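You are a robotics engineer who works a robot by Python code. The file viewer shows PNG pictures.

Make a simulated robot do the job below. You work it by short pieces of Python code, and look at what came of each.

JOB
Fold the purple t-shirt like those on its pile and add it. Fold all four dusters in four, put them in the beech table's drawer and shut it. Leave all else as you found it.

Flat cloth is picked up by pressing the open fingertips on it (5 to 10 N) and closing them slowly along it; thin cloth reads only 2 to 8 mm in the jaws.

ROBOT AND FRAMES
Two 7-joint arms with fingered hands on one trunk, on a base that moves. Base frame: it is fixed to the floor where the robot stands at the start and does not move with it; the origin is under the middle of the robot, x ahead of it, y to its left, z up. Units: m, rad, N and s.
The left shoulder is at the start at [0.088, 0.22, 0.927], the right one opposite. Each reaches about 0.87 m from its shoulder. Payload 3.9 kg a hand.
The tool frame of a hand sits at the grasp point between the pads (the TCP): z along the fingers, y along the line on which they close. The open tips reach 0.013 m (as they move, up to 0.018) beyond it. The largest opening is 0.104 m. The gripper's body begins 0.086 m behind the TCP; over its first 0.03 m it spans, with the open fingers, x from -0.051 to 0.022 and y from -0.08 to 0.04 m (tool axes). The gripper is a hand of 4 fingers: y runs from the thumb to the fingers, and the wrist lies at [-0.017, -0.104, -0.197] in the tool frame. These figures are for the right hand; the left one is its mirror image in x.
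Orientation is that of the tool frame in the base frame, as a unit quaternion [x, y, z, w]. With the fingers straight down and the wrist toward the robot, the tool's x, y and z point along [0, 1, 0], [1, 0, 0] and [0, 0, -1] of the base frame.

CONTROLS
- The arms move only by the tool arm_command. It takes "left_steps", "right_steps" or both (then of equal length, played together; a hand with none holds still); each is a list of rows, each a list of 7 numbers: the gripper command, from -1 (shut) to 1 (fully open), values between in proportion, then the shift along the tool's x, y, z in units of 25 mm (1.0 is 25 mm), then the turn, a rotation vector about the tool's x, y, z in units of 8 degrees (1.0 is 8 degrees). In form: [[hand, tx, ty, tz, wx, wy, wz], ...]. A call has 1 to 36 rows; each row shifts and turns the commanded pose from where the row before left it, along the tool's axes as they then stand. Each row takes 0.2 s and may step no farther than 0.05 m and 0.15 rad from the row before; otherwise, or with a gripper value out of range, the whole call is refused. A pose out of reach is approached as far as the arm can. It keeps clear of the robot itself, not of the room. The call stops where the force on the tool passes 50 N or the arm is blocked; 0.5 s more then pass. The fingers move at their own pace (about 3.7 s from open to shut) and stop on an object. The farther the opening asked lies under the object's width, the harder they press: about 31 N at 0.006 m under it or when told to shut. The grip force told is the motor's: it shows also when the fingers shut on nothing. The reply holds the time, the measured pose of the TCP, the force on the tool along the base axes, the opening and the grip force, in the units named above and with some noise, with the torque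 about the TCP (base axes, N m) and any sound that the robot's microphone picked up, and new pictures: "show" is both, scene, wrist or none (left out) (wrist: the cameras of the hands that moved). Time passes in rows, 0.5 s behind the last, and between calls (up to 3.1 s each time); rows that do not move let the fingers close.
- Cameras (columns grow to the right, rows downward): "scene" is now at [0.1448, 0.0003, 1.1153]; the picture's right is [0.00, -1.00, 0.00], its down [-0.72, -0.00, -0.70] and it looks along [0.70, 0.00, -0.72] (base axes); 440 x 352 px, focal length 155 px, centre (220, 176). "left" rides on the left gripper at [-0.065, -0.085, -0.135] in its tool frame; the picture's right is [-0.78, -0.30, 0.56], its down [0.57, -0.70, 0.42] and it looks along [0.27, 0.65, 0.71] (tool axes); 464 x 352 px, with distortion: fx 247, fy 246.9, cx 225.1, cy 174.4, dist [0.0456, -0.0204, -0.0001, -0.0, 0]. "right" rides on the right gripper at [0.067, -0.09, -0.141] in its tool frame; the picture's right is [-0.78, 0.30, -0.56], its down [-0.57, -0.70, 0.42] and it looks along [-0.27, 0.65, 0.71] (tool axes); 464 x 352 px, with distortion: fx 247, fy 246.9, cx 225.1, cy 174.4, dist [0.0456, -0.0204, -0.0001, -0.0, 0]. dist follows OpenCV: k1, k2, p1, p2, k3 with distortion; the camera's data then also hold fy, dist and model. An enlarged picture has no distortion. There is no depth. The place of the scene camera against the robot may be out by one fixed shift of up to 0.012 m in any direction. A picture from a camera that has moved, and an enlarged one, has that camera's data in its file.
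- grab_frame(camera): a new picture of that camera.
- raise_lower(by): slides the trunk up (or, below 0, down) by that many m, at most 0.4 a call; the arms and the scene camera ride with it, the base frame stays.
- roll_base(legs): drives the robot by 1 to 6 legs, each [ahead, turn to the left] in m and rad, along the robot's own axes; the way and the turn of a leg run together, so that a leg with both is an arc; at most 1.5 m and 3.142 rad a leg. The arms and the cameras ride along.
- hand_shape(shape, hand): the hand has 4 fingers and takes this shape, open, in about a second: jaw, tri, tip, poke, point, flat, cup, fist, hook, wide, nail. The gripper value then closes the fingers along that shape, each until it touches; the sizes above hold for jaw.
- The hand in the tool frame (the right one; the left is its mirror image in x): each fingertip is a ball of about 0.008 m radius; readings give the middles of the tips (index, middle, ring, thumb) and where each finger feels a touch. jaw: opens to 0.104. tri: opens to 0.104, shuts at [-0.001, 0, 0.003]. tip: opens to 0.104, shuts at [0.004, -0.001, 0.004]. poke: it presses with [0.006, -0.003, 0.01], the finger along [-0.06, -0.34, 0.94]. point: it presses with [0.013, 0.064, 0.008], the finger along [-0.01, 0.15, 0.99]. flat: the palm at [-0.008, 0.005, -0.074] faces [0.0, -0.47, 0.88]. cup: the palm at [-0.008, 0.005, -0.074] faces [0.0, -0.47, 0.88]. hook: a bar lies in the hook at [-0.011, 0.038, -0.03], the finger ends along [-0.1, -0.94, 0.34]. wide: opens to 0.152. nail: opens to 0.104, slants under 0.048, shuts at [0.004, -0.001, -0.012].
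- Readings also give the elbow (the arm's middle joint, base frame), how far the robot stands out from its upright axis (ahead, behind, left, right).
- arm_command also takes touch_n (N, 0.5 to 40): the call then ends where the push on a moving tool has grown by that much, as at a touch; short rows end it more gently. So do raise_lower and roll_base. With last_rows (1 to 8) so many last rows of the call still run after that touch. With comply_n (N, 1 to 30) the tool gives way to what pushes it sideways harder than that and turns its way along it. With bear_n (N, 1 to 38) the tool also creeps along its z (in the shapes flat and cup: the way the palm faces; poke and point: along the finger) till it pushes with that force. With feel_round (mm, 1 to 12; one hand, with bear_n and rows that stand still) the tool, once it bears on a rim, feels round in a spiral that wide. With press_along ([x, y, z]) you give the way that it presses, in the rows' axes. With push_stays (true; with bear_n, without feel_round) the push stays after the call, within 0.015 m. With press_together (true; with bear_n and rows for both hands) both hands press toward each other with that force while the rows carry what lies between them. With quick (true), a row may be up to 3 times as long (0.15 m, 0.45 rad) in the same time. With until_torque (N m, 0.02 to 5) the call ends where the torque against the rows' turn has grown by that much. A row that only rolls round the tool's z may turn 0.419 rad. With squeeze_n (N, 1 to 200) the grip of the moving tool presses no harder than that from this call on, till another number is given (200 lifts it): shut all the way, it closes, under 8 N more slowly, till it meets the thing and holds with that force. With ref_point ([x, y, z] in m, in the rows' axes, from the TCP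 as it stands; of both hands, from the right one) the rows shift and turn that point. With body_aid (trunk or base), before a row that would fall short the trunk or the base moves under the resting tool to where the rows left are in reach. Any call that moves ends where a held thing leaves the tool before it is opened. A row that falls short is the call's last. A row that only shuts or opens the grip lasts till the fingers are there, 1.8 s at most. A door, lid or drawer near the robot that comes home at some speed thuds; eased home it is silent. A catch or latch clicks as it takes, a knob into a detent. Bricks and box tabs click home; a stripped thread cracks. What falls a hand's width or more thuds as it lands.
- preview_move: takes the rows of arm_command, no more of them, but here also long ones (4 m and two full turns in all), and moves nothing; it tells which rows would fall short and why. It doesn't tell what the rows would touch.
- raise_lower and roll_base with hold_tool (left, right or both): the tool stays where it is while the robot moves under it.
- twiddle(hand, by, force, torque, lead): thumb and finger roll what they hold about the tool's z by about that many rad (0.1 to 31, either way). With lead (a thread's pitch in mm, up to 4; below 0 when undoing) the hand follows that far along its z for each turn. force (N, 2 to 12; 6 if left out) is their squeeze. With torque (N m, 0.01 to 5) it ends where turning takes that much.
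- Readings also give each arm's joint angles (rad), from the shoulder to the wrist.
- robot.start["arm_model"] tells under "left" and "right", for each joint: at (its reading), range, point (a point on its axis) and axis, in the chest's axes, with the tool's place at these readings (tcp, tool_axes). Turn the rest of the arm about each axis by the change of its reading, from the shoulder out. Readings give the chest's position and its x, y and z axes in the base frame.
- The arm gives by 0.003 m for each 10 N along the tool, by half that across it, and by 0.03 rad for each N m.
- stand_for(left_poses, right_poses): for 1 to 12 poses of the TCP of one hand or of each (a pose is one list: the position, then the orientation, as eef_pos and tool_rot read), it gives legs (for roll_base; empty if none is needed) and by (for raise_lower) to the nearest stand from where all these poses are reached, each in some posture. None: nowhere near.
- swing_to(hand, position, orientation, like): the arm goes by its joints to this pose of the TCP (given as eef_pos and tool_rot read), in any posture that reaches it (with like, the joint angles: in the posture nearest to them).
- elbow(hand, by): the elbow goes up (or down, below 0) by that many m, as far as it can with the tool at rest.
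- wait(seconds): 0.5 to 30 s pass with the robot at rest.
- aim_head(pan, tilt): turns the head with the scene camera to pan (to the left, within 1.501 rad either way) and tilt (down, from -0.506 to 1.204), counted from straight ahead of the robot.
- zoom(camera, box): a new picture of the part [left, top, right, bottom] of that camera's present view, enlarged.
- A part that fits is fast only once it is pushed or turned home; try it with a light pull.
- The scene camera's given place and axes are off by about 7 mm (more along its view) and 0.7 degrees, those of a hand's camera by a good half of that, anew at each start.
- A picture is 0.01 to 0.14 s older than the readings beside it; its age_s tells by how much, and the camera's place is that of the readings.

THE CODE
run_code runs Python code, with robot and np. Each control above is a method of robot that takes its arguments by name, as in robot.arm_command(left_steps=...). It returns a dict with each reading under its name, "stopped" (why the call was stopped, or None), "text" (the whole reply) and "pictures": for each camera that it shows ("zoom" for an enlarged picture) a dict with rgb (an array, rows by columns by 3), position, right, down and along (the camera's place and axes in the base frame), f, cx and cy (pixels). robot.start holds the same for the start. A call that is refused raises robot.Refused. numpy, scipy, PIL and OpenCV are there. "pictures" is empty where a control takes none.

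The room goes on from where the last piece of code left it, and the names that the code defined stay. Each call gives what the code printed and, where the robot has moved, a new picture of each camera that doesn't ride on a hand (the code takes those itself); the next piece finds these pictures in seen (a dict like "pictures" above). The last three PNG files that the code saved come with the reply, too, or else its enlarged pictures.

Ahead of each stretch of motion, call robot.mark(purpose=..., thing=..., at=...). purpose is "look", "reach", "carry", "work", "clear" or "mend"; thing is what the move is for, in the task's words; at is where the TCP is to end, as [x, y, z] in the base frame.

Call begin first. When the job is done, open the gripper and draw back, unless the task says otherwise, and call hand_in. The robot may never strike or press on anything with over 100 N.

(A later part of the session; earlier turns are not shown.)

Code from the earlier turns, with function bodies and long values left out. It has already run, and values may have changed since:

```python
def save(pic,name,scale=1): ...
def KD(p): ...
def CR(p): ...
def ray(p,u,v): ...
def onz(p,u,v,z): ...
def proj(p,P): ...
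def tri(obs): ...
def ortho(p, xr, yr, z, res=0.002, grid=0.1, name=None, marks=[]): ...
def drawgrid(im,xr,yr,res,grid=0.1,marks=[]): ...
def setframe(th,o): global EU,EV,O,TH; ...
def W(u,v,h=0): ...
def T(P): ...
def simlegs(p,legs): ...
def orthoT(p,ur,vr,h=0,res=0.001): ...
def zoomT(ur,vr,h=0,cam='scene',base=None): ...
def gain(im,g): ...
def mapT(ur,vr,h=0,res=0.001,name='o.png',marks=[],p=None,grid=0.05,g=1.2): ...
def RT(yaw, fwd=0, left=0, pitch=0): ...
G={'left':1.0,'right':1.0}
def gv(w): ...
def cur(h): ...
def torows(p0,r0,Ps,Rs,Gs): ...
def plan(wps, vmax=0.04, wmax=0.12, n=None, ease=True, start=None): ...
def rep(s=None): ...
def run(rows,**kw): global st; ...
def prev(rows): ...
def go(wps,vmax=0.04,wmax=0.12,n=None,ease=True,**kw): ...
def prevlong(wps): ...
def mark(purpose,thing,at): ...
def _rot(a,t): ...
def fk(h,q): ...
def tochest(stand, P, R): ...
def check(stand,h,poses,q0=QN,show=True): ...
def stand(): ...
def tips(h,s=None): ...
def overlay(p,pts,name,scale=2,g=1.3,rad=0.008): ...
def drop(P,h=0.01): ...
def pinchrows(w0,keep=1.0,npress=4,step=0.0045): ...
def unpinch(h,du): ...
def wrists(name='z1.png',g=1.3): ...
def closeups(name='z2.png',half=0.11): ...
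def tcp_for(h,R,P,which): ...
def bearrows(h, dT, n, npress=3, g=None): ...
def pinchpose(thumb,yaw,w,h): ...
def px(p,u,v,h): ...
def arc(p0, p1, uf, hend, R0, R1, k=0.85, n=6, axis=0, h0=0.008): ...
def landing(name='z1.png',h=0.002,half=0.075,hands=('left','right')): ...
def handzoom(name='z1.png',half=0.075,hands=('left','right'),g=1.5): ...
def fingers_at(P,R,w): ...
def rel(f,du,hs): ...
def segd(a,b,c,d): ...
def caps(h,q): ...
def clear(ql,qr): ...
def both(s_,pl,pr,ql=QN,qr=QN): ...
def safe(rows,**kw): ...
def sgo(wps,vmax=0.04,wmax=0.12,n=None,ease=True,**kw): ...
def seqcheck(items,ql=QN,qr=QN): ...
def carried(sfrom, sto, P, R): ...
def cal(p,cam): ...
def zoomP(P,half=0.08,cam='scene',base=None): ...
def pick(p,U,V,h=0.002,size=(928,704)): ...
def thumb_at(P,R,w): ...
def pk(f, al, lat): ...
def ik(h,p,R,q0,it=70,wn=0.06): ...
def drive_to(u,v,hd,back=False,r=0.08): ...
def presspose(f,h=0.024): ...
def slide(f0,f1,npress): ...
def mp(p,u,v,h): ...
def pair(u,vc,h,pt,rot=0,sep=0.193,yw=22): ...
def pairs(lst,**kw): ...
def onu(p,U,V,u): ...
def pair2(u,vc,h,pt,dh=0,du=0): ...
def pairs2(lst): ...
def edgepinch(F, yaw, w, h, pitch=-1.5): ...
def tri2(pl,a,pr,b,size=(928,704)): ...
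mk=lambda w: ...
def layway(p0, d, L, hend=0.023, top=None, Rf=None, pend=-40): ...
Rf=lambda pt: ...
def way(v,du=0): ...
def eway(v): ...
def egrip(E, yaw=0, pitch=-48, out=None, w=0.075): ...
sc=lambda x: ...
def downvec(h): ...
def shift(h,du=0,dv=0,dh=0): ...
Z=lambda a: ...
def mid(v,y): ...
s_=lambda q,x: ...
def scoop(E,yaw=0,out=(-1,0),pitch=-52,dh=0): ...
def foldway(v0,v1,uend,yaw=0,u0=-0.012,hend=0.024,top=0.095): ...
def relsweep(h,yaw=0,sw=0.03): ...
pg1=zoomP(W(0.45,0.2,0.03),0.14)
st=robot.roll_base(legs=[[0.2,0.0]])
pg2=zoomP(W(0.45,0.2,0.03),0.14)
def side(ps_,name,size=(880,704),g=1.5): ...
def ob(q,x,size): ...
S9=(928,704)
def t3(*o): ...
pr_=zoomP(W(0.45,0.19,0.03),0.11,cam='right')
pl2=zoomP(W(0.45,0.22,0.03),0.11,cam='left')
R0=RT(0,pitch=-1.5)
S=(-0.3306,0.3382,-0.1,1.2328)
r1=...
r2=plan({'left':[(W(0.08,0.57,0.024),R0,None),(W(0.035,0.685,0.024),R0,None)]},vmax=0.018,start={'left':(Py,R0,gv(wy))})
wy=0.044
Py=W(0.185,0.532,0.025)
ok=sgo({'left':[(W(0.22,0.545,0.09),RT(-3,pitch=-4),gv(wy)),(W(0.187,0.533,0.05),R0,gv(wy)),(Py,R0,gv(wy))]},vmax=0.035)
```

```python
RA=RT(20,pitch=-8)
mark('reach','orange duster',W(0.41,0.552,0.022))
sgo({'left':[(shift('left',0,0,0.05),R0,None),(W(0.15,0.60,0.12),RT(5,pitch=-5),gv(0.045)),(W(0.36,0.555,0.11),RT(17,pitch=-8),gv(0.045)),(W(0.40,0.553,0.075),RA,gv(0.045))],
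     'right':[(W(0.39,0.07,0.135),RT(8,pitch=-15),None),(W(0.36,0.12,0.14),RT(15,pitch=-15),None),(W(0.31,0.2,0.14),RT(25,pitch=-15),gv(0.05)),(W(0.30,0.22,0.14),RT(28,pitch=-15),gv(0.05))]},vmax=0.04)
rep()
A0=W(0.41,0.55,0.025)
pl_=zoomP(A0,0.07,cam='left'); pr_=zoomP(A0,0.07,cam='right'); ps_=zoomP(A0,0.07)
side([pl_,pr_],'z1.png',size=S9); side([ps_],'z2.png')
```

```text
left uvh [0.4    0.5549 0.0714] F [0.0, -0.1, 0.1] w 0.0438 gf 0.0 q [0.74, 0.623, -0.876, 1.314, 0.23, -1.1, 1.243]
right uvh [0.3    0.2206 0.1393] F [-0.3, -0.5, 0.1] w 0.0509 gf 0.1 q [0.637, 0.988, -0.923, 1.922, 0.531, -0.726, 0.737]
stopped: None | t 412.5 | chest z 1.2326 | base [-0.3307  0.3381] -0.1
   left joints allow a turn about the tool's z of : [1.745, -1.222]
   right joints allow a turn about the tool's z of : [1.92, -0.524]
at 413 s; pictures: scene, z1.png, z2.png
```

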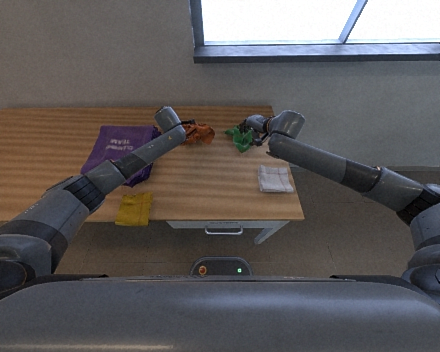

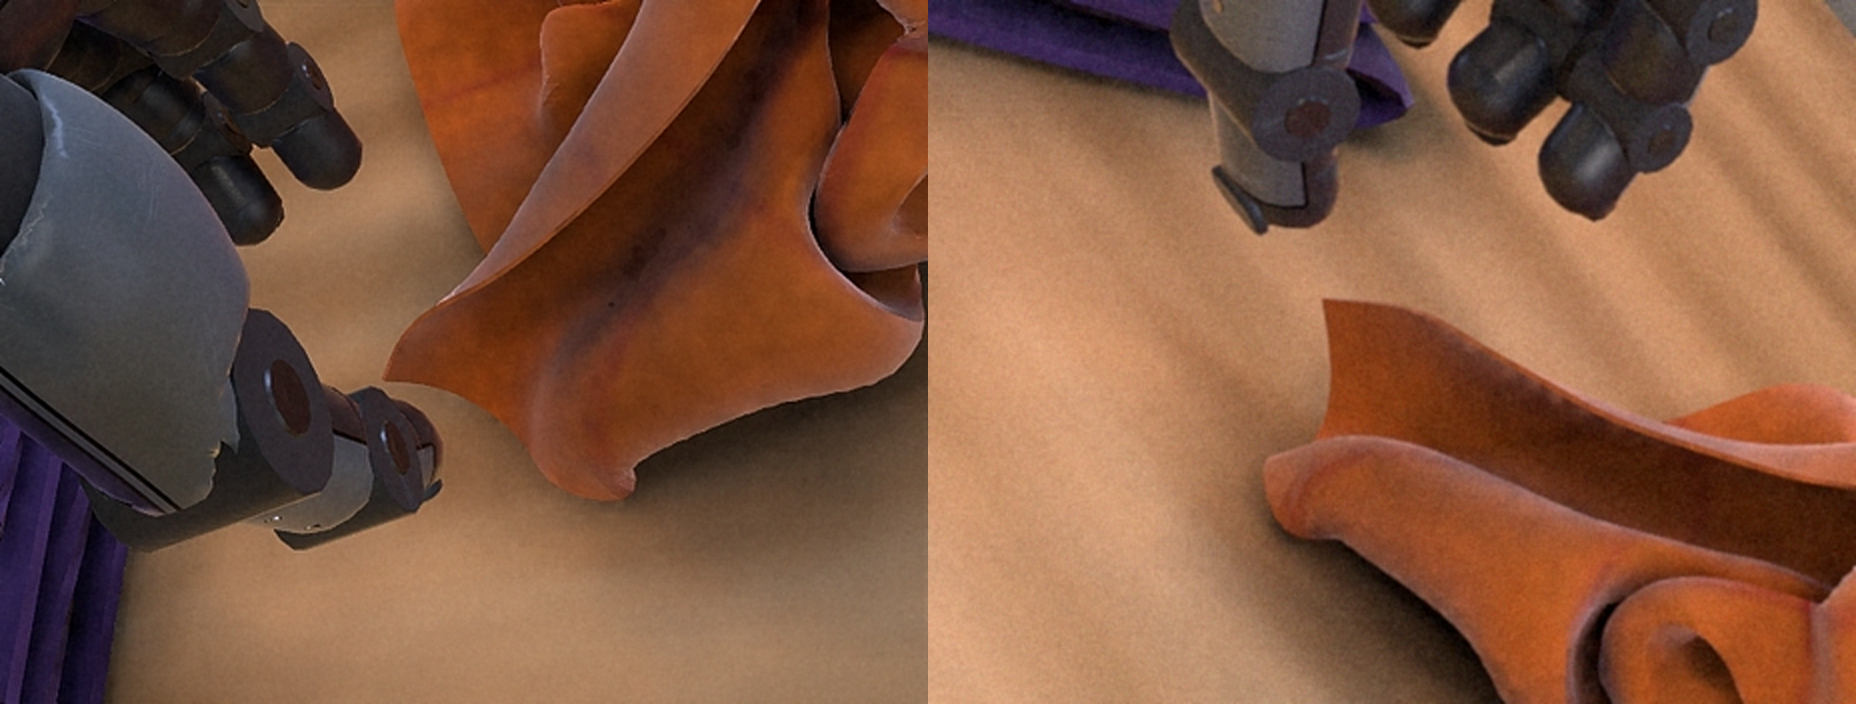

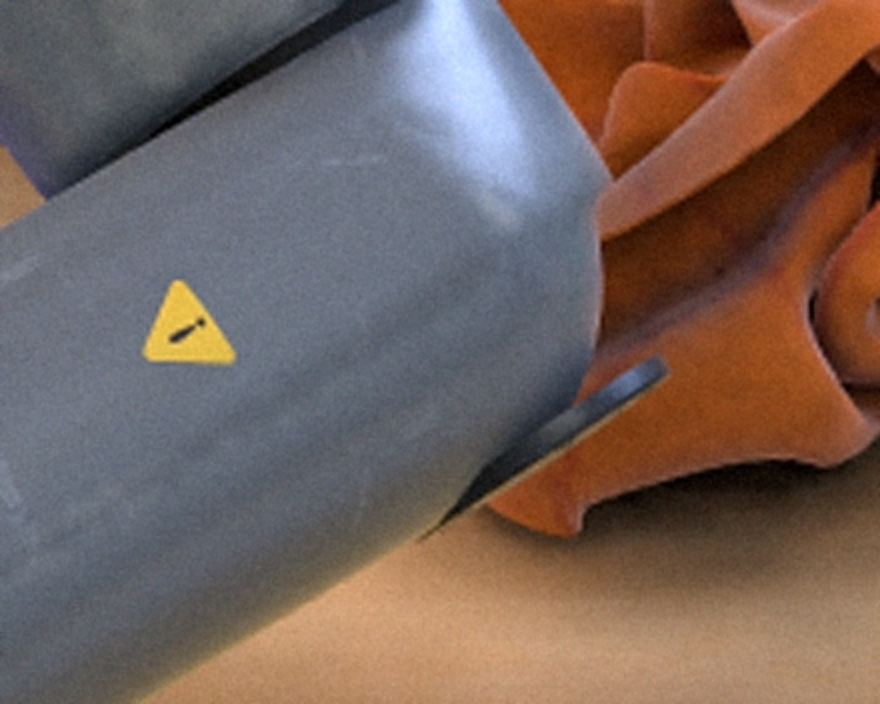

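```python
for nm,a,b in [('A',(385,379),(396,299)),('foot',(630,495),(407,538)),('index',(322,152),(654,178)),('middle',(246,208),(562,92)),('thumb',(405,440),(368,190))]:
    print(nm,t3((pl_,a,S9),(pr_,b,S9)))
print([T(x) for x in tips('left')])
# edge points by epipolar search
def edge3d(qa,pa_,qb,pb_,sa=S9,sb=S9):
    out=[]; pb_=np.array(pb_,float); dense=np.vstack([np.linspace(a,b,30) for a,b in zip(pb_[:-1],pb_[1:])])
    for x in pa_:
        best=min(((tri([ob(qa,x,sa),ob(qb,y,sb)]),y) for y in dense),key=lambda r:r[0][1][0]); out.append(T(best[0][0])); print(x,out[-1],best[0][1][0],best[1].round())
    return np.array(out)
e1=edge3d(pl_,[(385,379),(400,345),(440,304),(520,258),(600,198)],pr_,[(396,299),(480,306),(540,337),(640,395),(740,440),(830,470),(928,485)])
e2=edge3d(pl_,[(440,388),(490,412),(525,442)],pr_,[(396,299),(402,350),(402,400),(392,440),(340,460),(338,500)])
```

```text
A (array([0.4117, 0.5755, 0.0185]), [0.0021, 0.0021])
foot (array([ 0.3905,  0.5298, -0.0001]), [0.0062, 0.0062])
index (array([0.4394, 0.5604, 0.0649]), [0.003, 0.003])
middle (array([0.4274, 0.5742, 0.0695]), [0.0021, 0.0021])
thumb (array([0.3811, 0.5463, 0.0574]), [0.0012, 0.0012])
[array([0.4316, 0.5562, 0.0714]), array([0.4252, 0.5753, 0.0717]), array([0.4174, 0.5951, 0.0746]), array([0.3716, 0.5448, 0.0643])]
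(385, 379) [0.4117 0.5755 0.0185] 0.0021 [396. 299.]
(400, 345) [0.4156 0.5713 0.021 ] 0.0 [419. 301.]
(440, 304) [0.4158 0.5543 0.0333] 0.0 [486. 309.]
(520, 258) [0.416  0.5325 0.042 ] 0.0001 [564. 351.]
(600, 198) [0.4197 0.5144 0.0476] 0.0001 [643. 397.]
(440, 388) [ 0.4305  0.5948 -0.0355] 0.0 [353. 455.]
(490, 412) [0.3893 0.5408 0.0404] 0.0 [396. 301.]
(525, 442) [ 0.402   0.5582 -0.0085] 0.0 [342. 459.]
at 413 s; pictures: none, as the robot has not moved
```

```python
RA=RT(8,pitch=-5)
sgo({'left':[(W(0.408,0.549,0.06),RA,gv(0.032)),(W(0.408,0.548,0.028),RA,gv(0.028))]},vmax=0.012)
rep()
pl_=zoomP(A0,0.06,cam='left'); pr_=zoomP(A0,0.06,cam='right')
side([pl_,pr_],'z1.png',size=S9)
```

```text
left uvh [0.408  0.5486 0.0267] F [-0.3, 0.1, 0.0] w 0.0301 gf 0.0 q [0.752, 0.59, -0.909, 1.166, 0.353, -0.876, 1.026]
right uvh [0.3002 0.2203 0.1393] F [-0.3, -0.3, 0.1] w 0.0509 gf 0.0 q [0.637, 0.99, -0.923, 1.92, 0.531, -0.726, 0.737]
stopped: None | t 414.4 | chest z 1.2326 | base [-0.3307  0.3381] -0.1
   left joints allow a turn about the tool's z of : [1.222, -1.047]
at 414 s; pictures: scene, z1.png
```

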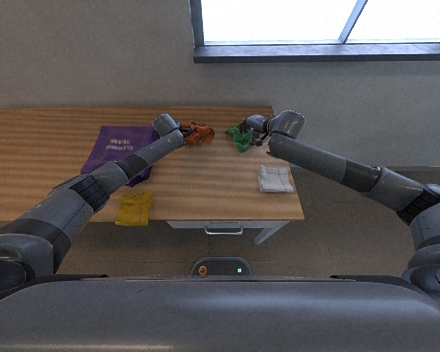

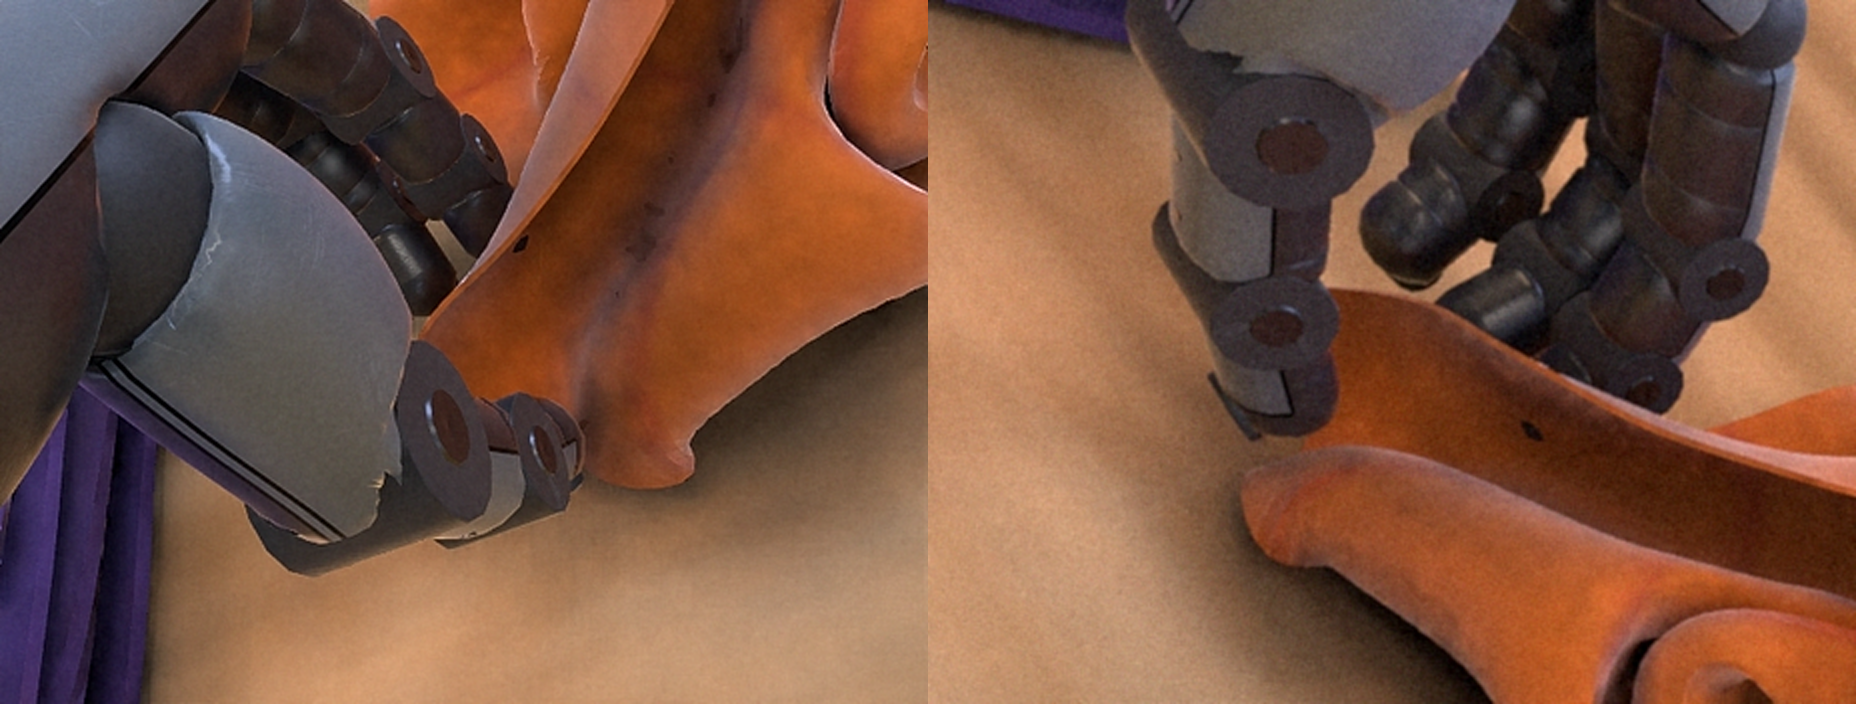

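```python
rows=plan({'left':[(shift('left',0.005,-0.003,-0.002),None,-1)]},n=5,ease=False); rows['left']+=[[-1,0,0,0,0,0,0]]
run(rows,squeeze_n=14)
rep()
pl_=zoomP(A0,0.06,cam='left'); pr_=zoomP(A0,0.06,cam='right')
side([pl_,pr_],'z1.png',size=S9)
```

```text
left uvh [0.4134 0.5456 0.025 ] F [-0.1, 0.2, 0.3] w 0.0 gf 1.4 q [0.77, 0.569, -0.915, 1.127, 0.356, -0.864, 1.021]
right uvh [0.3002 0.2203 0.1393] F [-0.3, -0.5, 0.1] w 0.0509 gf 0.0 q [0.637, 0.99, -0.923, 1.92, 0.531, -0.726, 0.737]
stopped: None | t 416.0 | chest z 1.2326 | base [-0.3307  0.3381] -0.1
   left joints allow a turn about the tool's z of : [0.698, -1.047]
at 418 s; pictures: scene, z1.png
```

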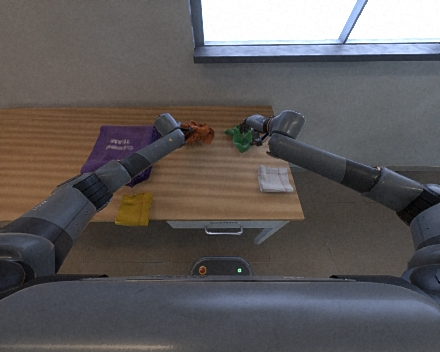

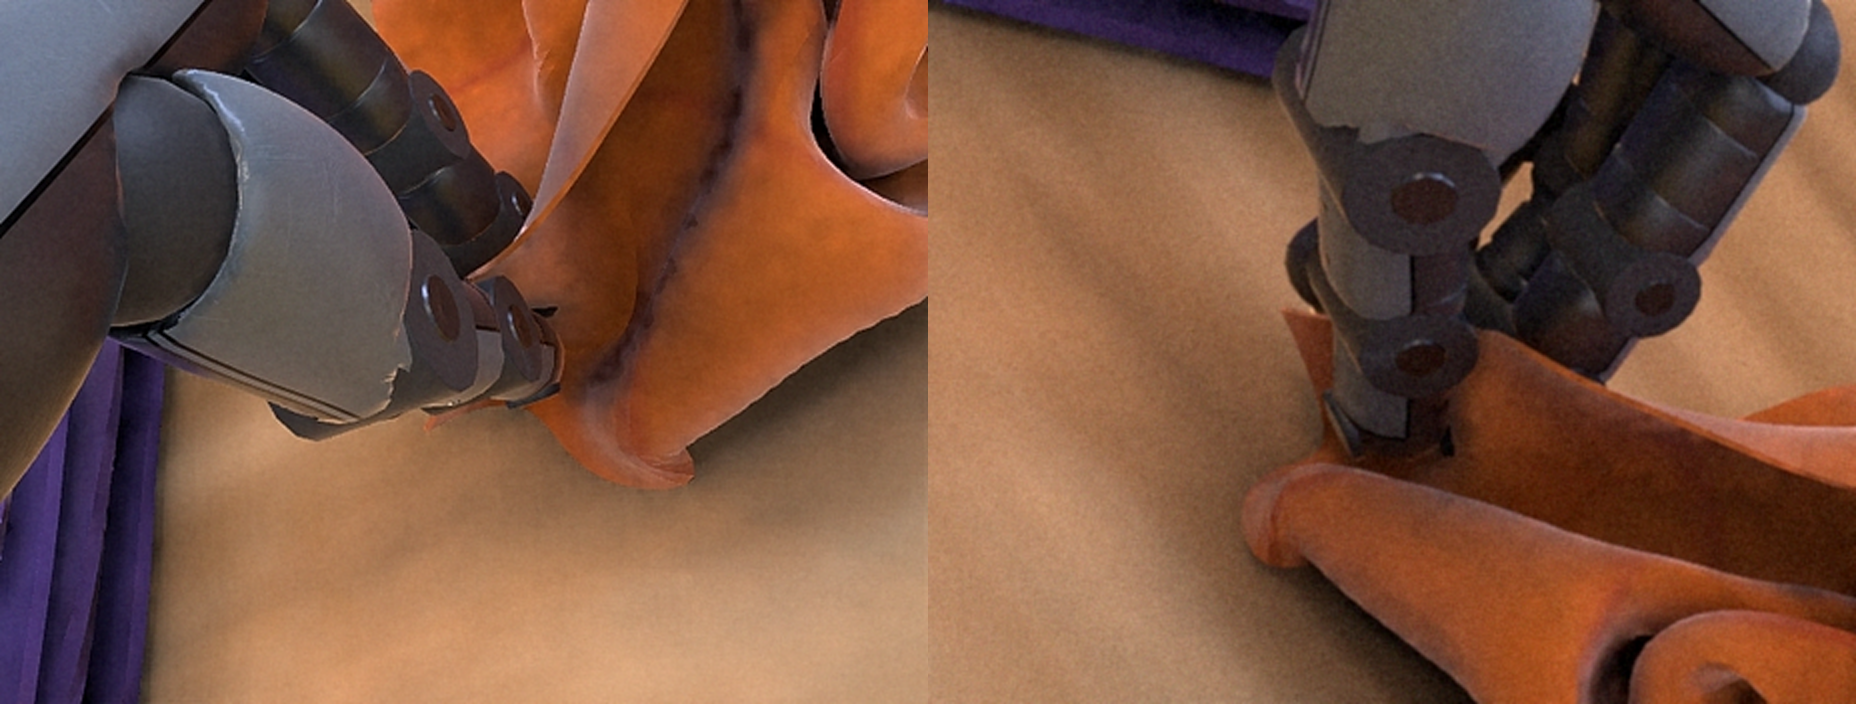

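```python
S=(-0.3307,0.3381,-0.1,1.2326)
wl=[(W(0.39,0.55,0.09),RT(5,pitch=-12),-1),(W(0.33,0.52,0.24),RT(0,pitch=-32),-1),(W(0.26,0.47,0.385),RT(-5,pitch=-50),-1)]
_=check(S,'left',[x[:2] for x in wl],np.array(st['left_joint angles']))
mark('work','orange duster',wl[-1][0])
wr=[(W(0.29,0.21,0.145),RT(28,pitch=-17),None),(W(0.26,0.2,0.15),RT(35,pitch=-25),None),(W(0.24,0.2,0.15),RT(40,pitch=-35),None)]
rows=plan({'left':wl,'right':wr},vmax=0.025); rows={h:[[G[h],0,0,0,0,0,0]]+rows[h] for h in rows}
safe(rows,squeeze_n=14)
rep()
C0=W(0.28,0.46,0.2)
ps_=zoomP(C0,0.24); pr_=zoomP(C0,0.22,cam='right')
side([ps_,pr_],'z1.png',size=S9)
```

```text
l [0.39 0.55 0.09] err 0.000 q [ 0.57  0.58 -0.64  1.44  0.18 -0.97  0.88] margin 0.98 j2 elbow [ 0.25  0.35 -0.19]
   l [0.33 0.52 0.24] err 0.000 q [ 0.39  0.72 -0.54  1.98 -0.07 -1.02  0.97] margin 0.53 j4 elbow [ 0.2   0.39 -0.2 ]
   l [0.26 0.47 0.39] err 0.000 q [ 0.39  0.74 -0.51  2.32 -0.25 -1.1   0.99] margin 0.19 j4 elbow [ 0.2   0.4  -0.19]
left uvh [0.2598 0.4703 0.3852] F [0.1, -0.6, -0.1] w 0.0 gf 14.1 q [0.494, 1.007, -0.634, 2.351, -0.213, -1.112, 1.257]
right uvh [0.2401 0.2003 0.1508] F [0.3, -0.5, 0.1] w 0.0509 gf 0.1 q [0.204, 1.117, -0.709, 2.046, 0.29, -0.15, 0.684]
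stopped: None | t 421.9 | chest z 1.2327 | base [-0.3307  0.3381] -0.1
   left joints allow a turn about the tool's z of : [1.047, -1.745]
   right joints allow a turn about the tool's z of : [1.92, -5.061]
at 424 s; pictures: scene, z1.png
```

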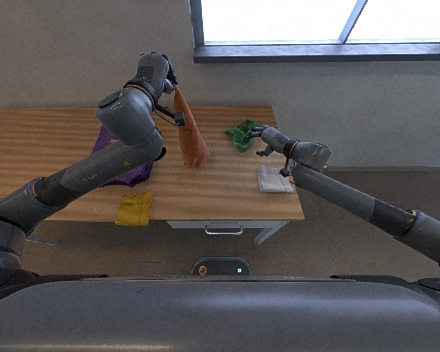

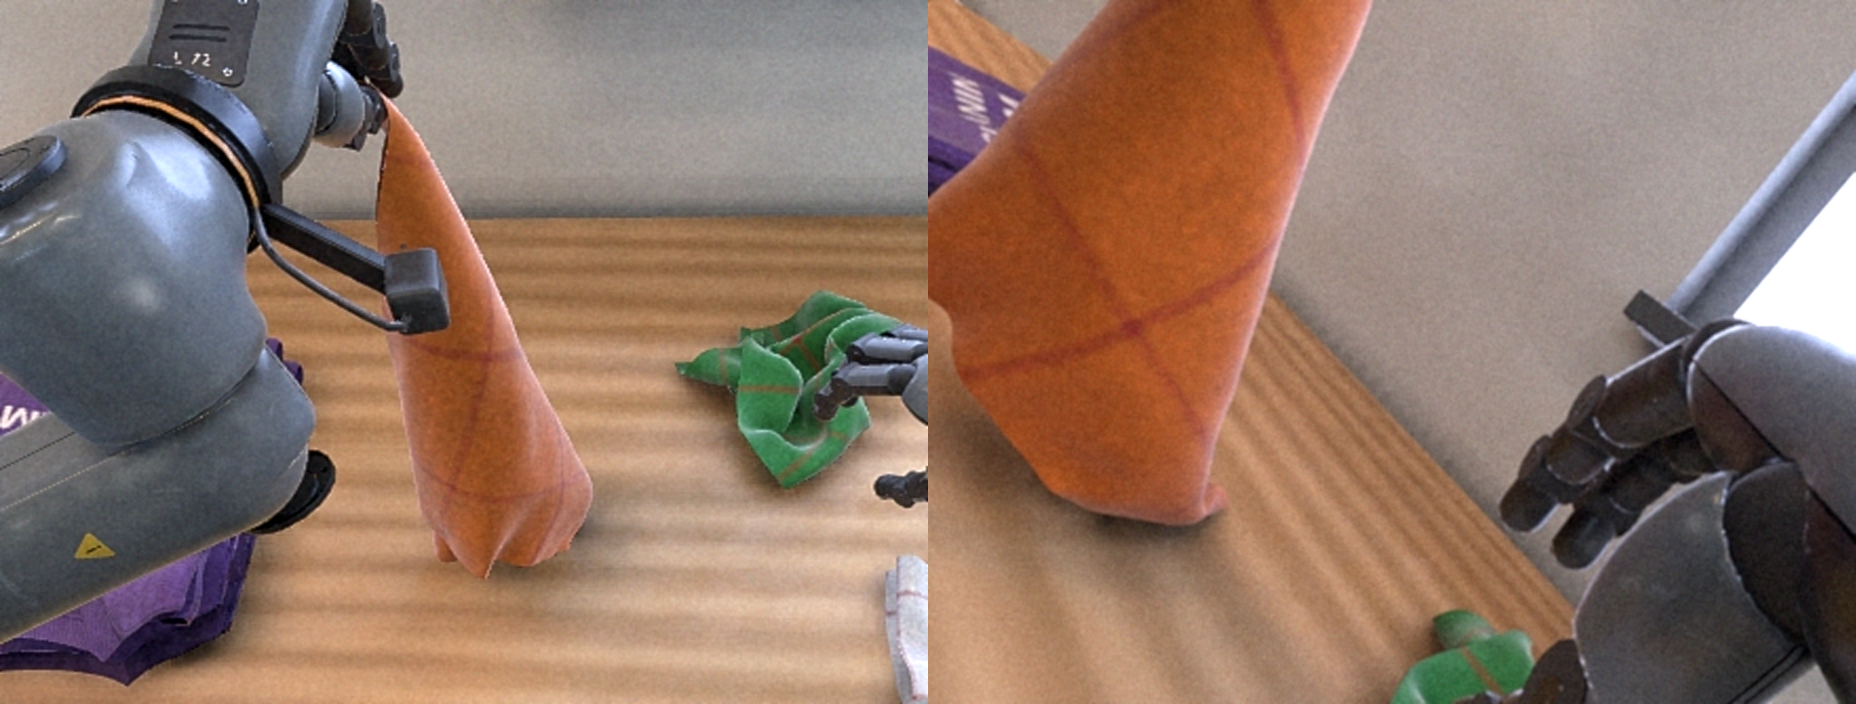

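```python
wl=[(W(0.265,0.47,0.45),RT(-35,pitch=-50),-1),(W(0.27,0.47,0.465),RT(-80,pitch=-50),-1)]
_=check(S,'left',[x[:2] for x in wl],np.array(st['left_joint angles']))
sgo({'left':wl},vmax=0.025,wmax=0.11)
rep()
C0=W(0.28,0.46,0.22)
ps_=zoomP(C0,0.27); pr_=cal(robot.grab_frame(camera='right')['pictures']['right'],'right')
side([ps_,pr_],'z1.png',size=S9)
pl_=cal(robot.grab_frame(camera='left')['pictures']['left'],'left'); side([pl_],'z2.png',size=S9)
```

```text
l [0.26 0.47 0.45] err 0.000 q [ 0.56  1.45 -0.49  2.24  0.39 -0.31  1.15] margin 0.27 j4 elbow [ 0.17  0.5  -0.01]
   l [0.27 0.47 0.46] err 0.000 q [ 0.98  1.19 -0.78  1.41 -0.26  1.04  1.75] margin 0.97 j6 elbow [ 0.26  0.45 -0.02]
left uvh [0.2703 0.4707 0.4653] F [-0.3, 0.1, 0.8] w 0.0 gf 13.7 q [1.395, 1.408, -1.443, 1.548, 0.246, 0.983, 1.417]
right uvh [0.2404 0.2002 0.1503] F [0.3, -0.4, -0.1] w 0.0509 gf 0.0 q [0.204, 1.115, -0.71, 2.044, 0.29, -0.15, 0.684]
stopped: None | t 429.1 | chest z 1.2335 | base [-0.3307  0.3381] -0.1
   left joints allow a turn about the tool's z of : [4.887, -1.047]
at 432 s; pictures: scene, z1.png, z2.png
```

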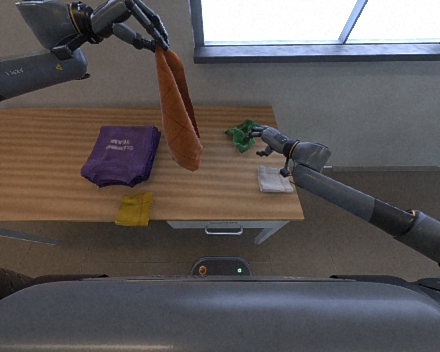

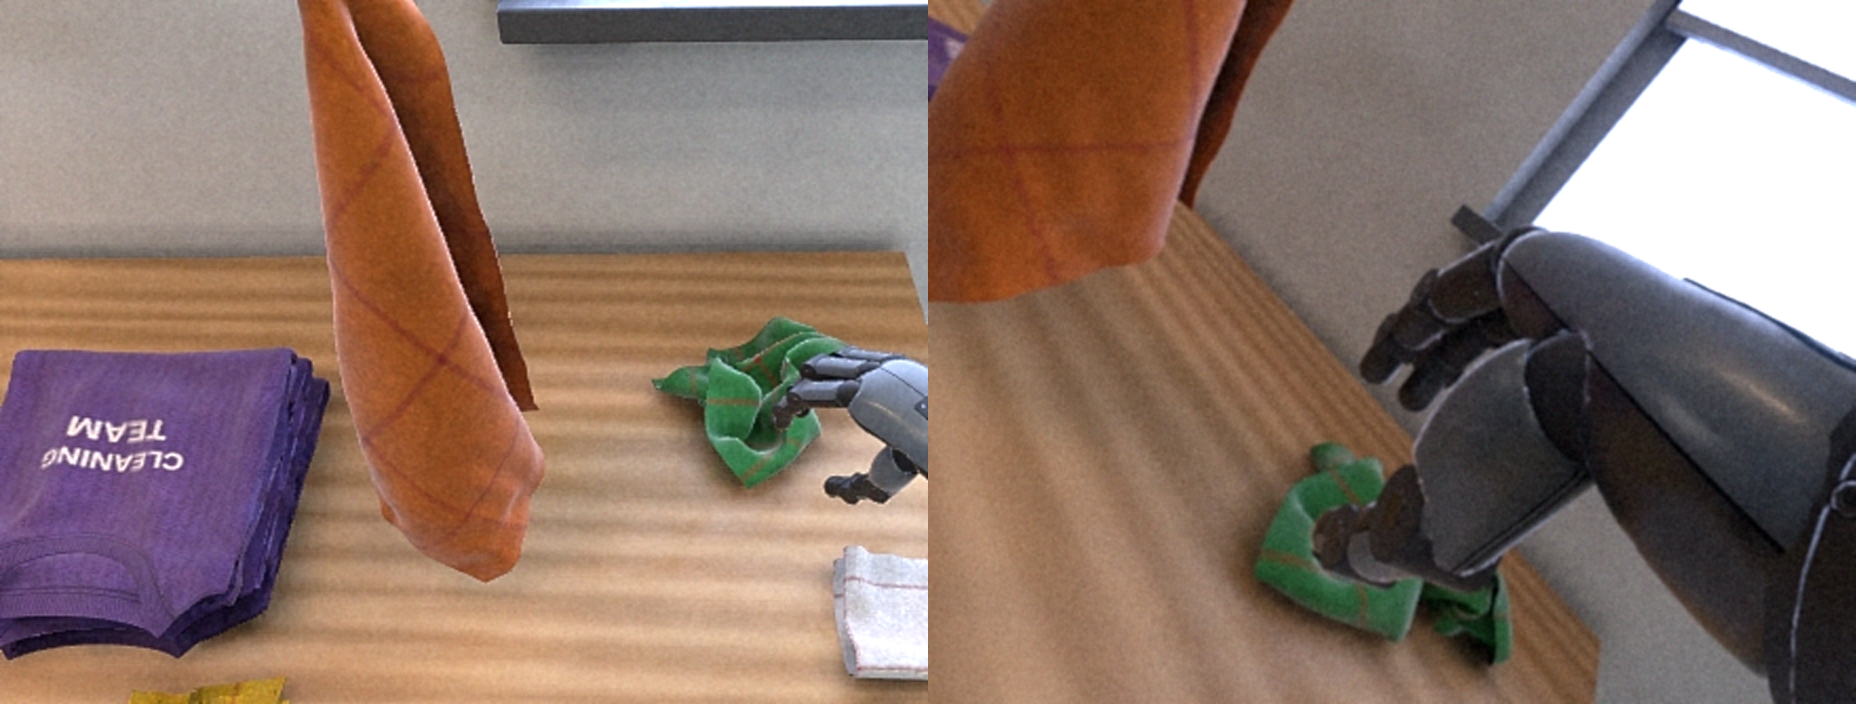

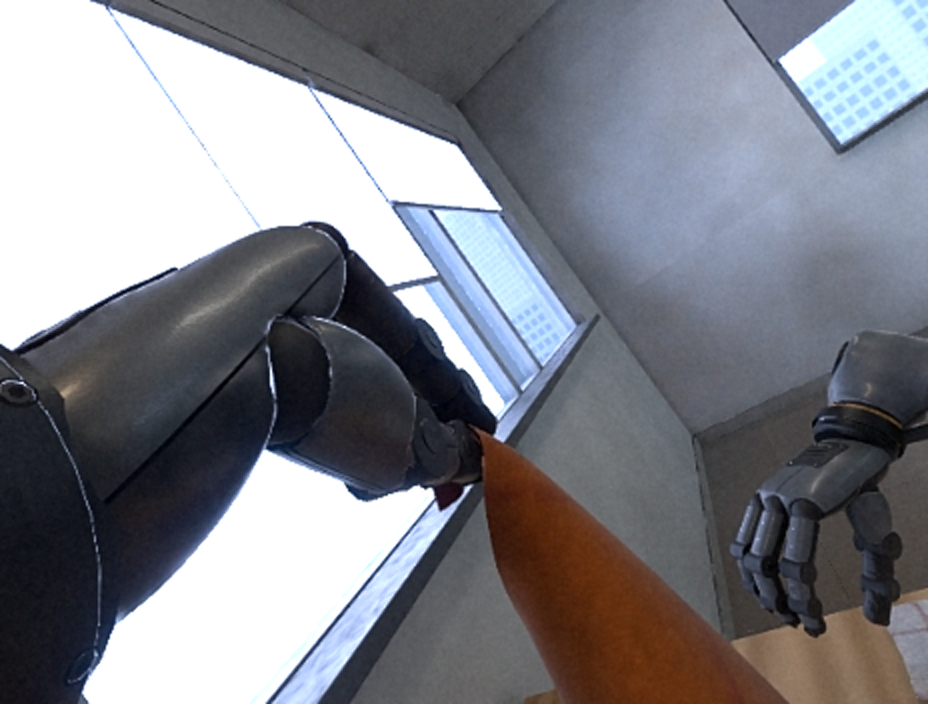

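```python
o_,d_=ray(*ob(ps_,(538,408),S9)); Pg=cur('left')[0]
for t in np.arange(0.55,0.8,0.025):
    X=o_+d_*t; print(round(t,3),T(X),round(np.linalg.norm(X-Pg),3), (proj(pr_,X)[0]*2).round())
e=edge3d(pr_,[(362,2),(322,70),(290,140),(265,203)],ps_,[(440,45),(460,150),(490,260),(520,350),(538,408)])
e=edge3d(pr_,[(316,2),(275,110),(235,255)],ps_,[(375,70),(420,190),(480,330),(543,450),(543,470)])
```

```text
0.55 [0.2015 0.4017 0.238 ] 0.247 [221. -58.]
0.575 [0.2196 0.4046 0.221 ] 0.258 [232.   9.]
0.6 [0.2376 0.4075 0.204 ] 0.271 [242.  65.]
0.625 [0.2557 0.4104 0.187 ] 0.285 [250. 112.]
0.65 [0.2738 0.4133 0.17  ] 0.301 [257. 152.]
0.675 [0.2919 0.4162 0.153 ] 0.318 [263. 187.]
0.7 [0.31   0.4191 0.1359] 0.336 [268. 217.]
0.725 [0.3281 0.422  0.1189] 0.355 [272. 243.]
0.75 [0.3462 0.4249 0.1019] 0.374 [276. 267.]
0.775 [0.3643 0.4278 0.0849] 0.394 [280. 288.]
(362, 2) [0.2921 0.4316 0.2735] 0.0 [497. 282.]
(322, 70) [0.2894 0.4251 0.2298] 0.0003 [515. 334.]
(290, 140) [0.2935 0.4207 0.1859] 0.0002 [528. 376.]
(265, 203) [0.3012 0.4178 0.144 ] 0.0002 [538. 408.]
(316, 2) [0.2818 0.4507 0.257 ] 0.0 [472. 311.]
(275, 110) [0.2862 0.4374 0.1936] 0.0005 [504. 376.]
(235, 255) [0.3095 0.424  0.1002] 0.0001 [536. 438.]
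at 432 s; pictures: none, as the robot has not moved
```

```python
D0=W(0.30,0.418,0.15)
camp=np.array([0.067,-0.09,-0.141]); cama=np.array([-0.27,0.65,0.71])
qr=np.array(st['right_joint angles'])
for yaw,left,pitch,P in [(0,60,0,(0.30,0.33,0.17)),(40,40,-10,(0.32,0.32,0.17)),(60,20,-30,(0.33,0.32,0.17)),(75,10,-45,(0.33,0.32,0.17)),(90,0,-55,(0.33,0.32,0.17)),(0,60,20,(0.32,0.32,0.17))]:
    R=RT(yaw,left=left,pitch=pitch); c=W(*P)+R.apply(camp); d=D0-c; d/=np.linalg.norm(d)
    print(yaw,left,pitch,'cam',T(c),'angle',round(np.degrees(np.arccos(d@R.apply(cama))),0)); _=check(S,'right',[(W(*P),R)],qr)
_=check(S,'right',[(W(0.30,0.43,0.165),RT(0,left=l_)) for l_ in (30,45,60,75)],qr)
```

```text
0 60 0 cam [0.21   0.2414 0.2985] angle 21.0
   r [0.3  0.33 0.17] err 0.000 q [ 0.47  0.64 -0.65  1.78  0.92 -0.57  1.11] margin 0.74 j4 elbow [ 0.23 -0.37 -0.2 ]
40 40 -10 cam [0.1903 0.2244 0.2507] angle 23.0
   r [0.32 0.32 0.17] err 0.000 q [ 0.88  0.93 -1.27  1.59  0.6   0.16  1.11] margin 0.92 j4 elbow [ 0.28 -0.41 -0.09]
60 20 -30 cam [0.1978 0.2043 0.2099] angle 22.0
   r [0.33 0.32 0.17] err 0.000 q [ 0.76  0.77 -1.07  1.3  -0.04  0.5   1.23] margin 1.17 j2 elbow [ 0.28 -0.38 -0.14]
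75 10 -45 cam [0.223  0.1754 0.1811] angle 19.0
   r [0.33 0.32 0.17] err 0.000 q [ 0.76  0.55 -0.89  0.91 -0.29  0.97  1.2 ] margin 0.88 j4 elbow [ 0.3  -0.33 -0.16]
90 0 -55 cam [0.263  0.1529 0.1772] angle 15.0
   r [0.33 0.32 0.17] err 0.018 q [ 1.06  0.33 -1.34  0.31  0.07  1.49  1.08] margin 0.28 j4 elbow [ 0.34 -0.24 -0.12]
0 60 20 cam [0.2837 0.2121 0.3097] angle 20.0
   r [0.32 0.32 0.17] err 0.000 q [ 0.8   0.68 -0.7   1.38  1.76 -0.84  0.51] margin 1.08 j2 elbow [ 0.3  -0.36 -0.14]
   r [0.3  0.43 0.17] err 0.000 q [ 0.66  0.2  -0.69  1.6   0.33 -1.16  1.13] margin 0.60 j2 elbow [ 0.28 -0.24 -0.21]
   r [0.3  0.43 0.17] err 0.000 q [ 0.53  0.19 -0.6   1.64  0.43 -0.96  1.1 ] margin 0.59 j2 elbow [ 0.25 -0.24 -0.23]
   r [0.3  0.43 0.17] err 0.000 q [ 0.45  0.21 -0.56  1.64  0.61 -0.72  1.05] margin 0.61 j2 elbow [ 0.23 -0.26 -0.25]
   r [0.3  0.43 0.17] err 0.000 q [ 0.41  0.25 -0.56  1.6   0.93 -0.48  0.92] margin 0.65 j2 elbow [ 0.22 -0.27 -0.25]
at 432 s; pictures: none, as the robot has not moved
```

```python
mark('reach','orange duster',W(0.30,0.435,0.16))
sgo({'right':[(W(0.28,0.26,0.17),RT(20,left=35,pitch=-5),gv(0.04)),(W(0.315,0.33,0.18),RT(0,left=60,pitch=18),gv(0.035))]},vmax=0.03)
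rep()
ps_=zoomP(W(0.29,0.43,0.17),0.12); pr_=zoomP(W(0.28,0.43,0.16),0.13,cam='right')
side([ps_,pr_],'z1.png',size=S9,g=1.7)
```

```text
left uvh [0.2703 0.4707 0.4651] F [-0.5, 0.2, 0.6] w 0.0 gf 14.5 q [1.395, 1.41, -1.443, 1.55, 0.246, 0.981, 1.417]
right uvh [0.3152 0.3304 0.1801] F [-0.1, -0.3, 0.1] w 0.0355 gf 0.1 q [0.869, 0.794, -0.876, 1.497, 1.824, -0.672, 0.6]
stopped: None | t 436.0 | chest z 1.2336 | base [-0.3307  0.3381] -0.1
   right joints allow a turn about the tool's z of : [1.745, -1.047]
at 436 s; pictures: scene, z1.png
```

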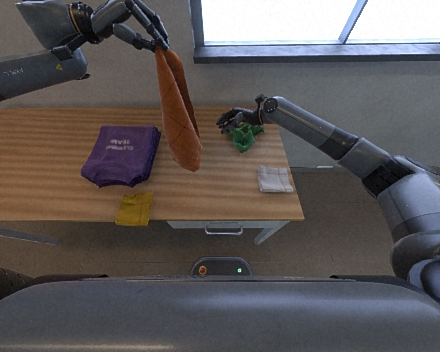

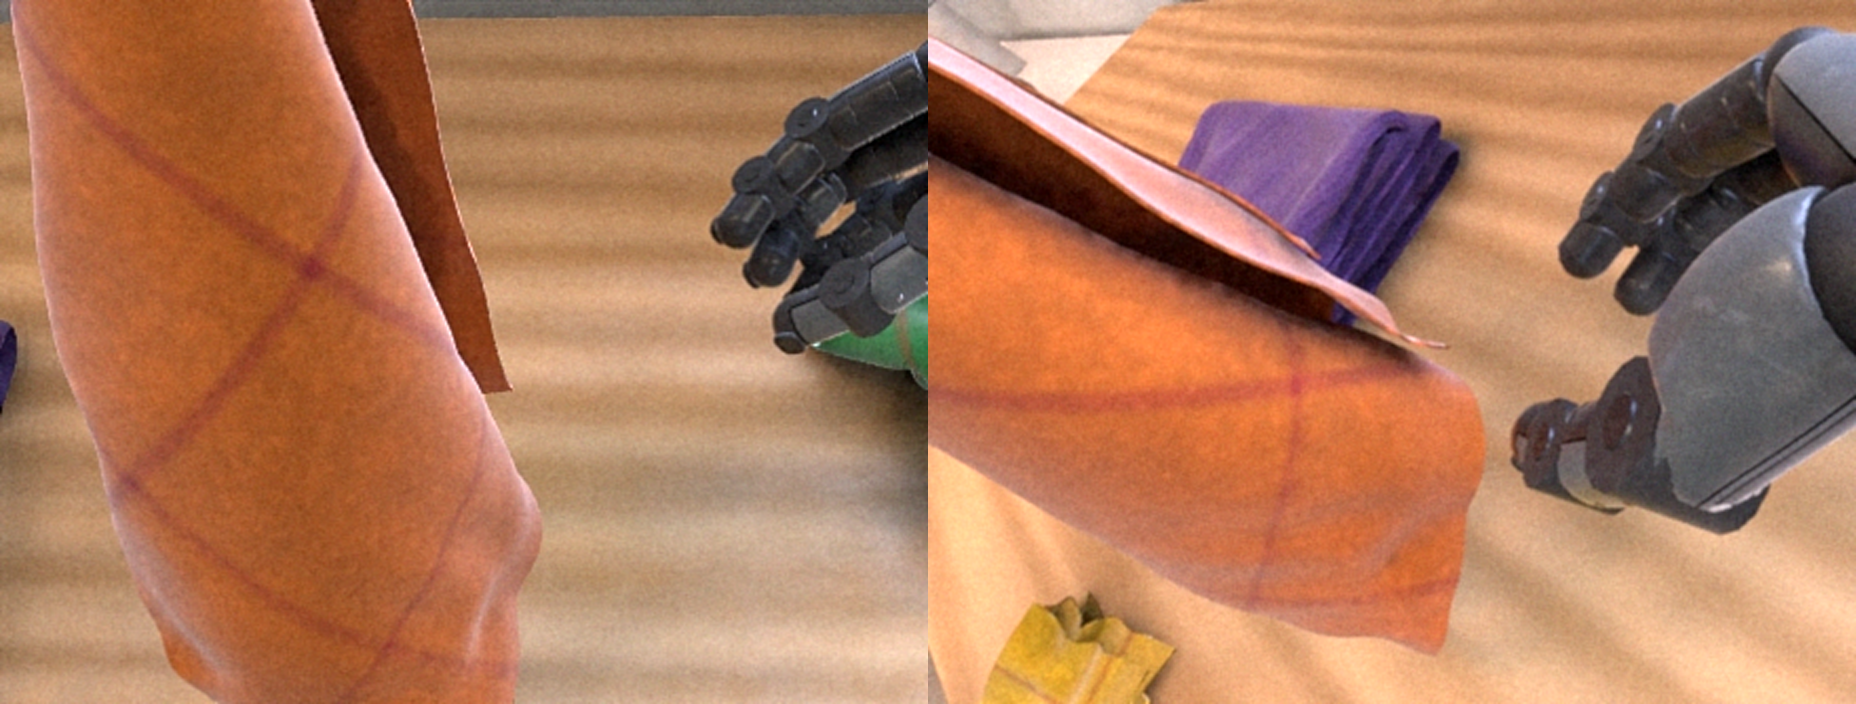

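```python
pt_=zoomP(W(0.28,0.46,0.40),0.10); prw=cal(robot.grab_frame(camera='right')['pictures']['right'],'right')
side([pt_,prw],'z2.png',size=S9,g=1.6)
plz=zoomP(cur('left')[0]+np.array([0,0,-0.02]),0.06,cam='left'); side([plz],'o.png',size=S9,g=2.2)
print('D',t3((ps_,(512,389),S9),(pr_,(519,346),S9)))
e=edge3d(ps_,[(412,2),(440,150),(470,260),(495,330)],pr_,[(0,62),(130,135),(270,225),(400,298),(470,335),(519,346)])
for nm,a,b in [('cross',(313,268),(368,383)),('index',(733,222),(657,250)),('thumb',(797,328),(612,438))]:
    print(nm,t3((ps_,a,S9),(pr_,b,S9)))
print([T(x) for x in tips('right')])
```

```text
D (array([0.3103, 0.4224, 0.136 ]), [0.0011, 0.0011])
(412, 2) [0.2927 0.4312 0.2984] 0.0008 [ 0. 62.]
(440, 150) [0.2955 0.4309 0.2489] 0.0002 [212. 188.]
(470, 260) [0.2982 0.4279 0.2048] 0.0 [351. 270.]
(495, 330) [0.301  0.424  0.1729] 0.0 [434. 316.]
cross (array([0.2862, 0.4635, 0.1812]), [0.0274, 0.0274])
index (array([0.339 , 0.3455, 0.1844]), [0.0026, 0.0026])
thumb (array([0.2878, 0.3262, 0.1852]), [0.0, 0.0])
[array([0.3383, 0.3454, 0.1816]), array([0.3394, 0.3352, 0.1651]), array([0.3394, 0.3212, 0.1482]), array([0.2885, 0.3255, 0.1833])]
at 436 s; pictures: z2.png, o.png
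```

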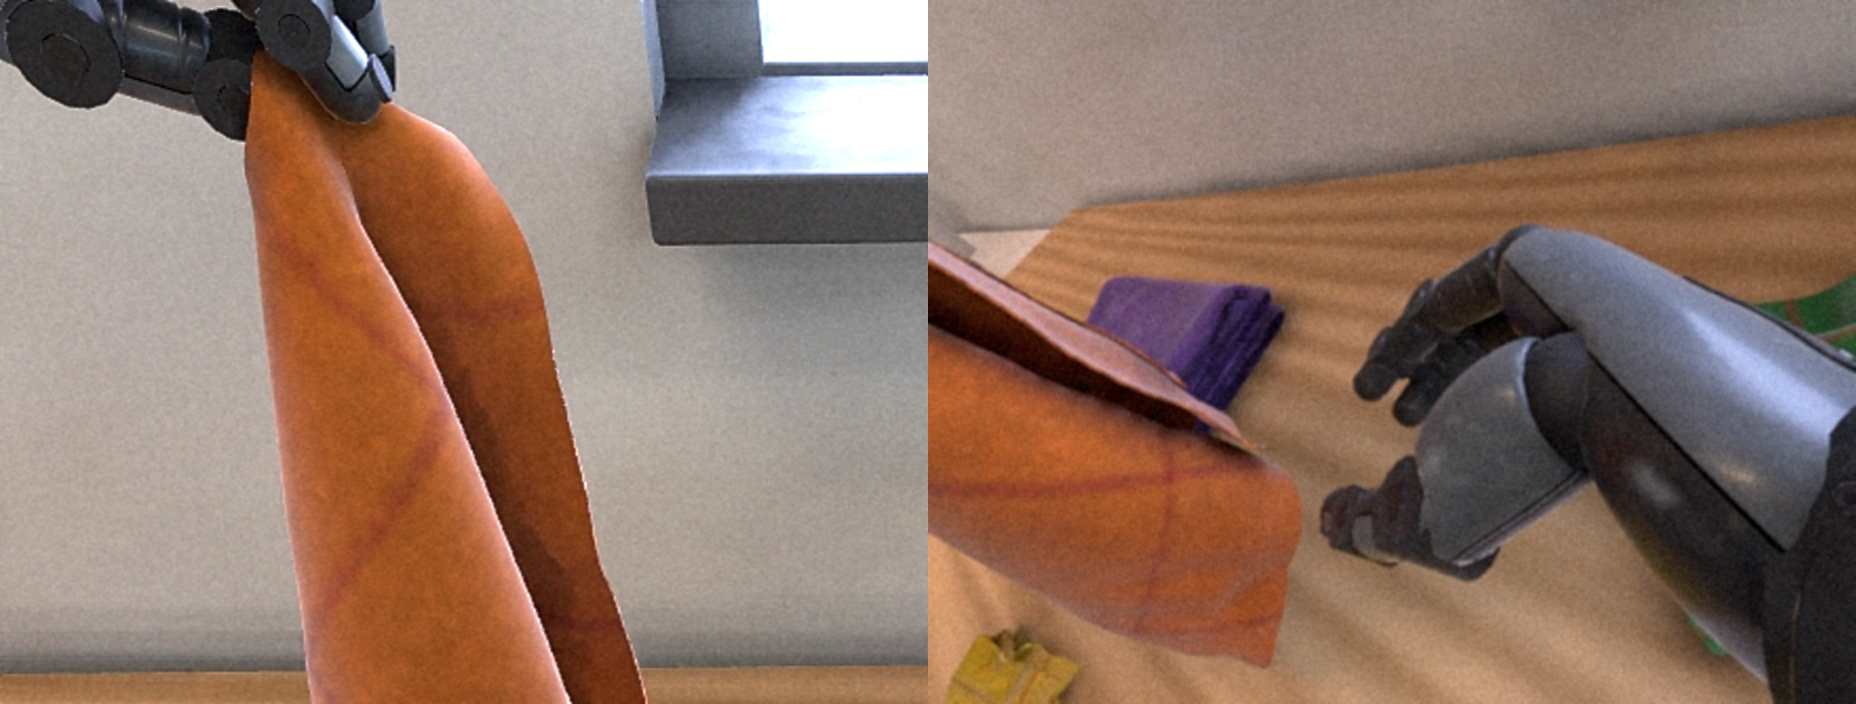

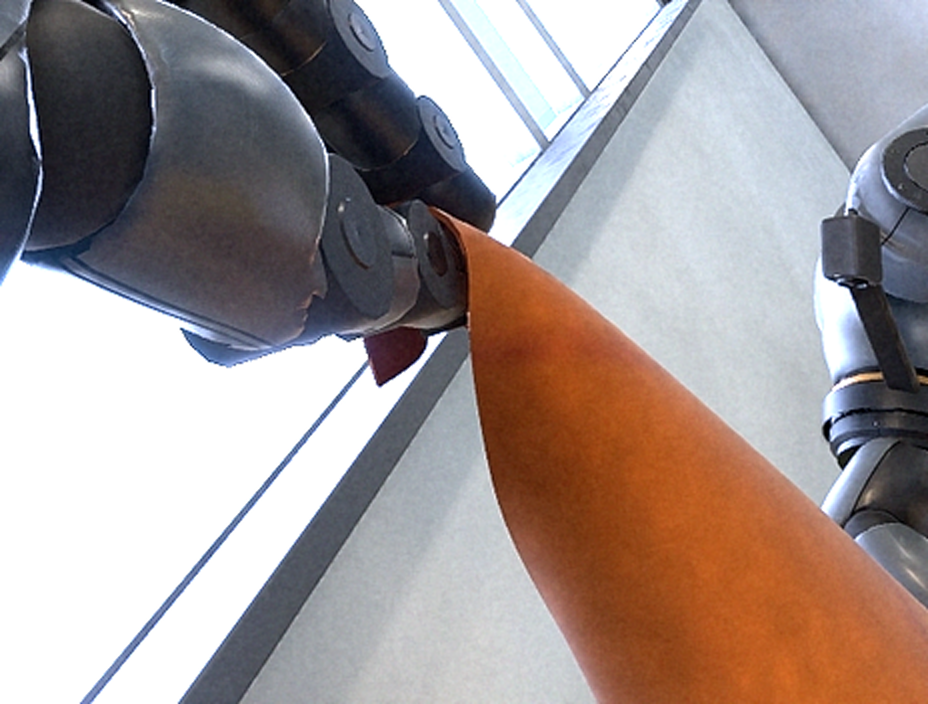

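```python
RD=RT(0,left=62,pitch=2)
sgo({'right':[(W(0.316,0.395,0.175),RT(0,left=62,pitch=6),gv(0.032)),(W(0.3155,0.441,0.161),RD,gv(0.03))]},vmax=0.015)
rep()
ps_=zoomP(W(0.30,0.43,0.16),0.08); pr_=zoomP(W(0.30,0.43,0.16),0.07,cam='right')
side([ps_,pr_],'z1.png',size=S9,g=1.7)
```

```text
left uvh [0.2702 0.4709 0.4651] F [-0.4, 0.2, 0.5] w 0.0 gf 14.2 q [1.396, 1.41, -1.443, 1.55, 0.246, 0.981, 1.419]
right uvh [0.3162 0.4406 0.1606] F [0.3, -0.6, -0.1] w 0.0301 gf 0.0 q [0.719, 0.51, -0.948, 1.557, 0.702, -0.407, 1.463]
stopped: None | t 438.8 | chest z 1.2324 | base [-0.3307  0.3381] -0.1
   right joints allow a turn about the tool's z of : [2.094, -1.396]
at 440 s; pictures: scene, z1.png
```

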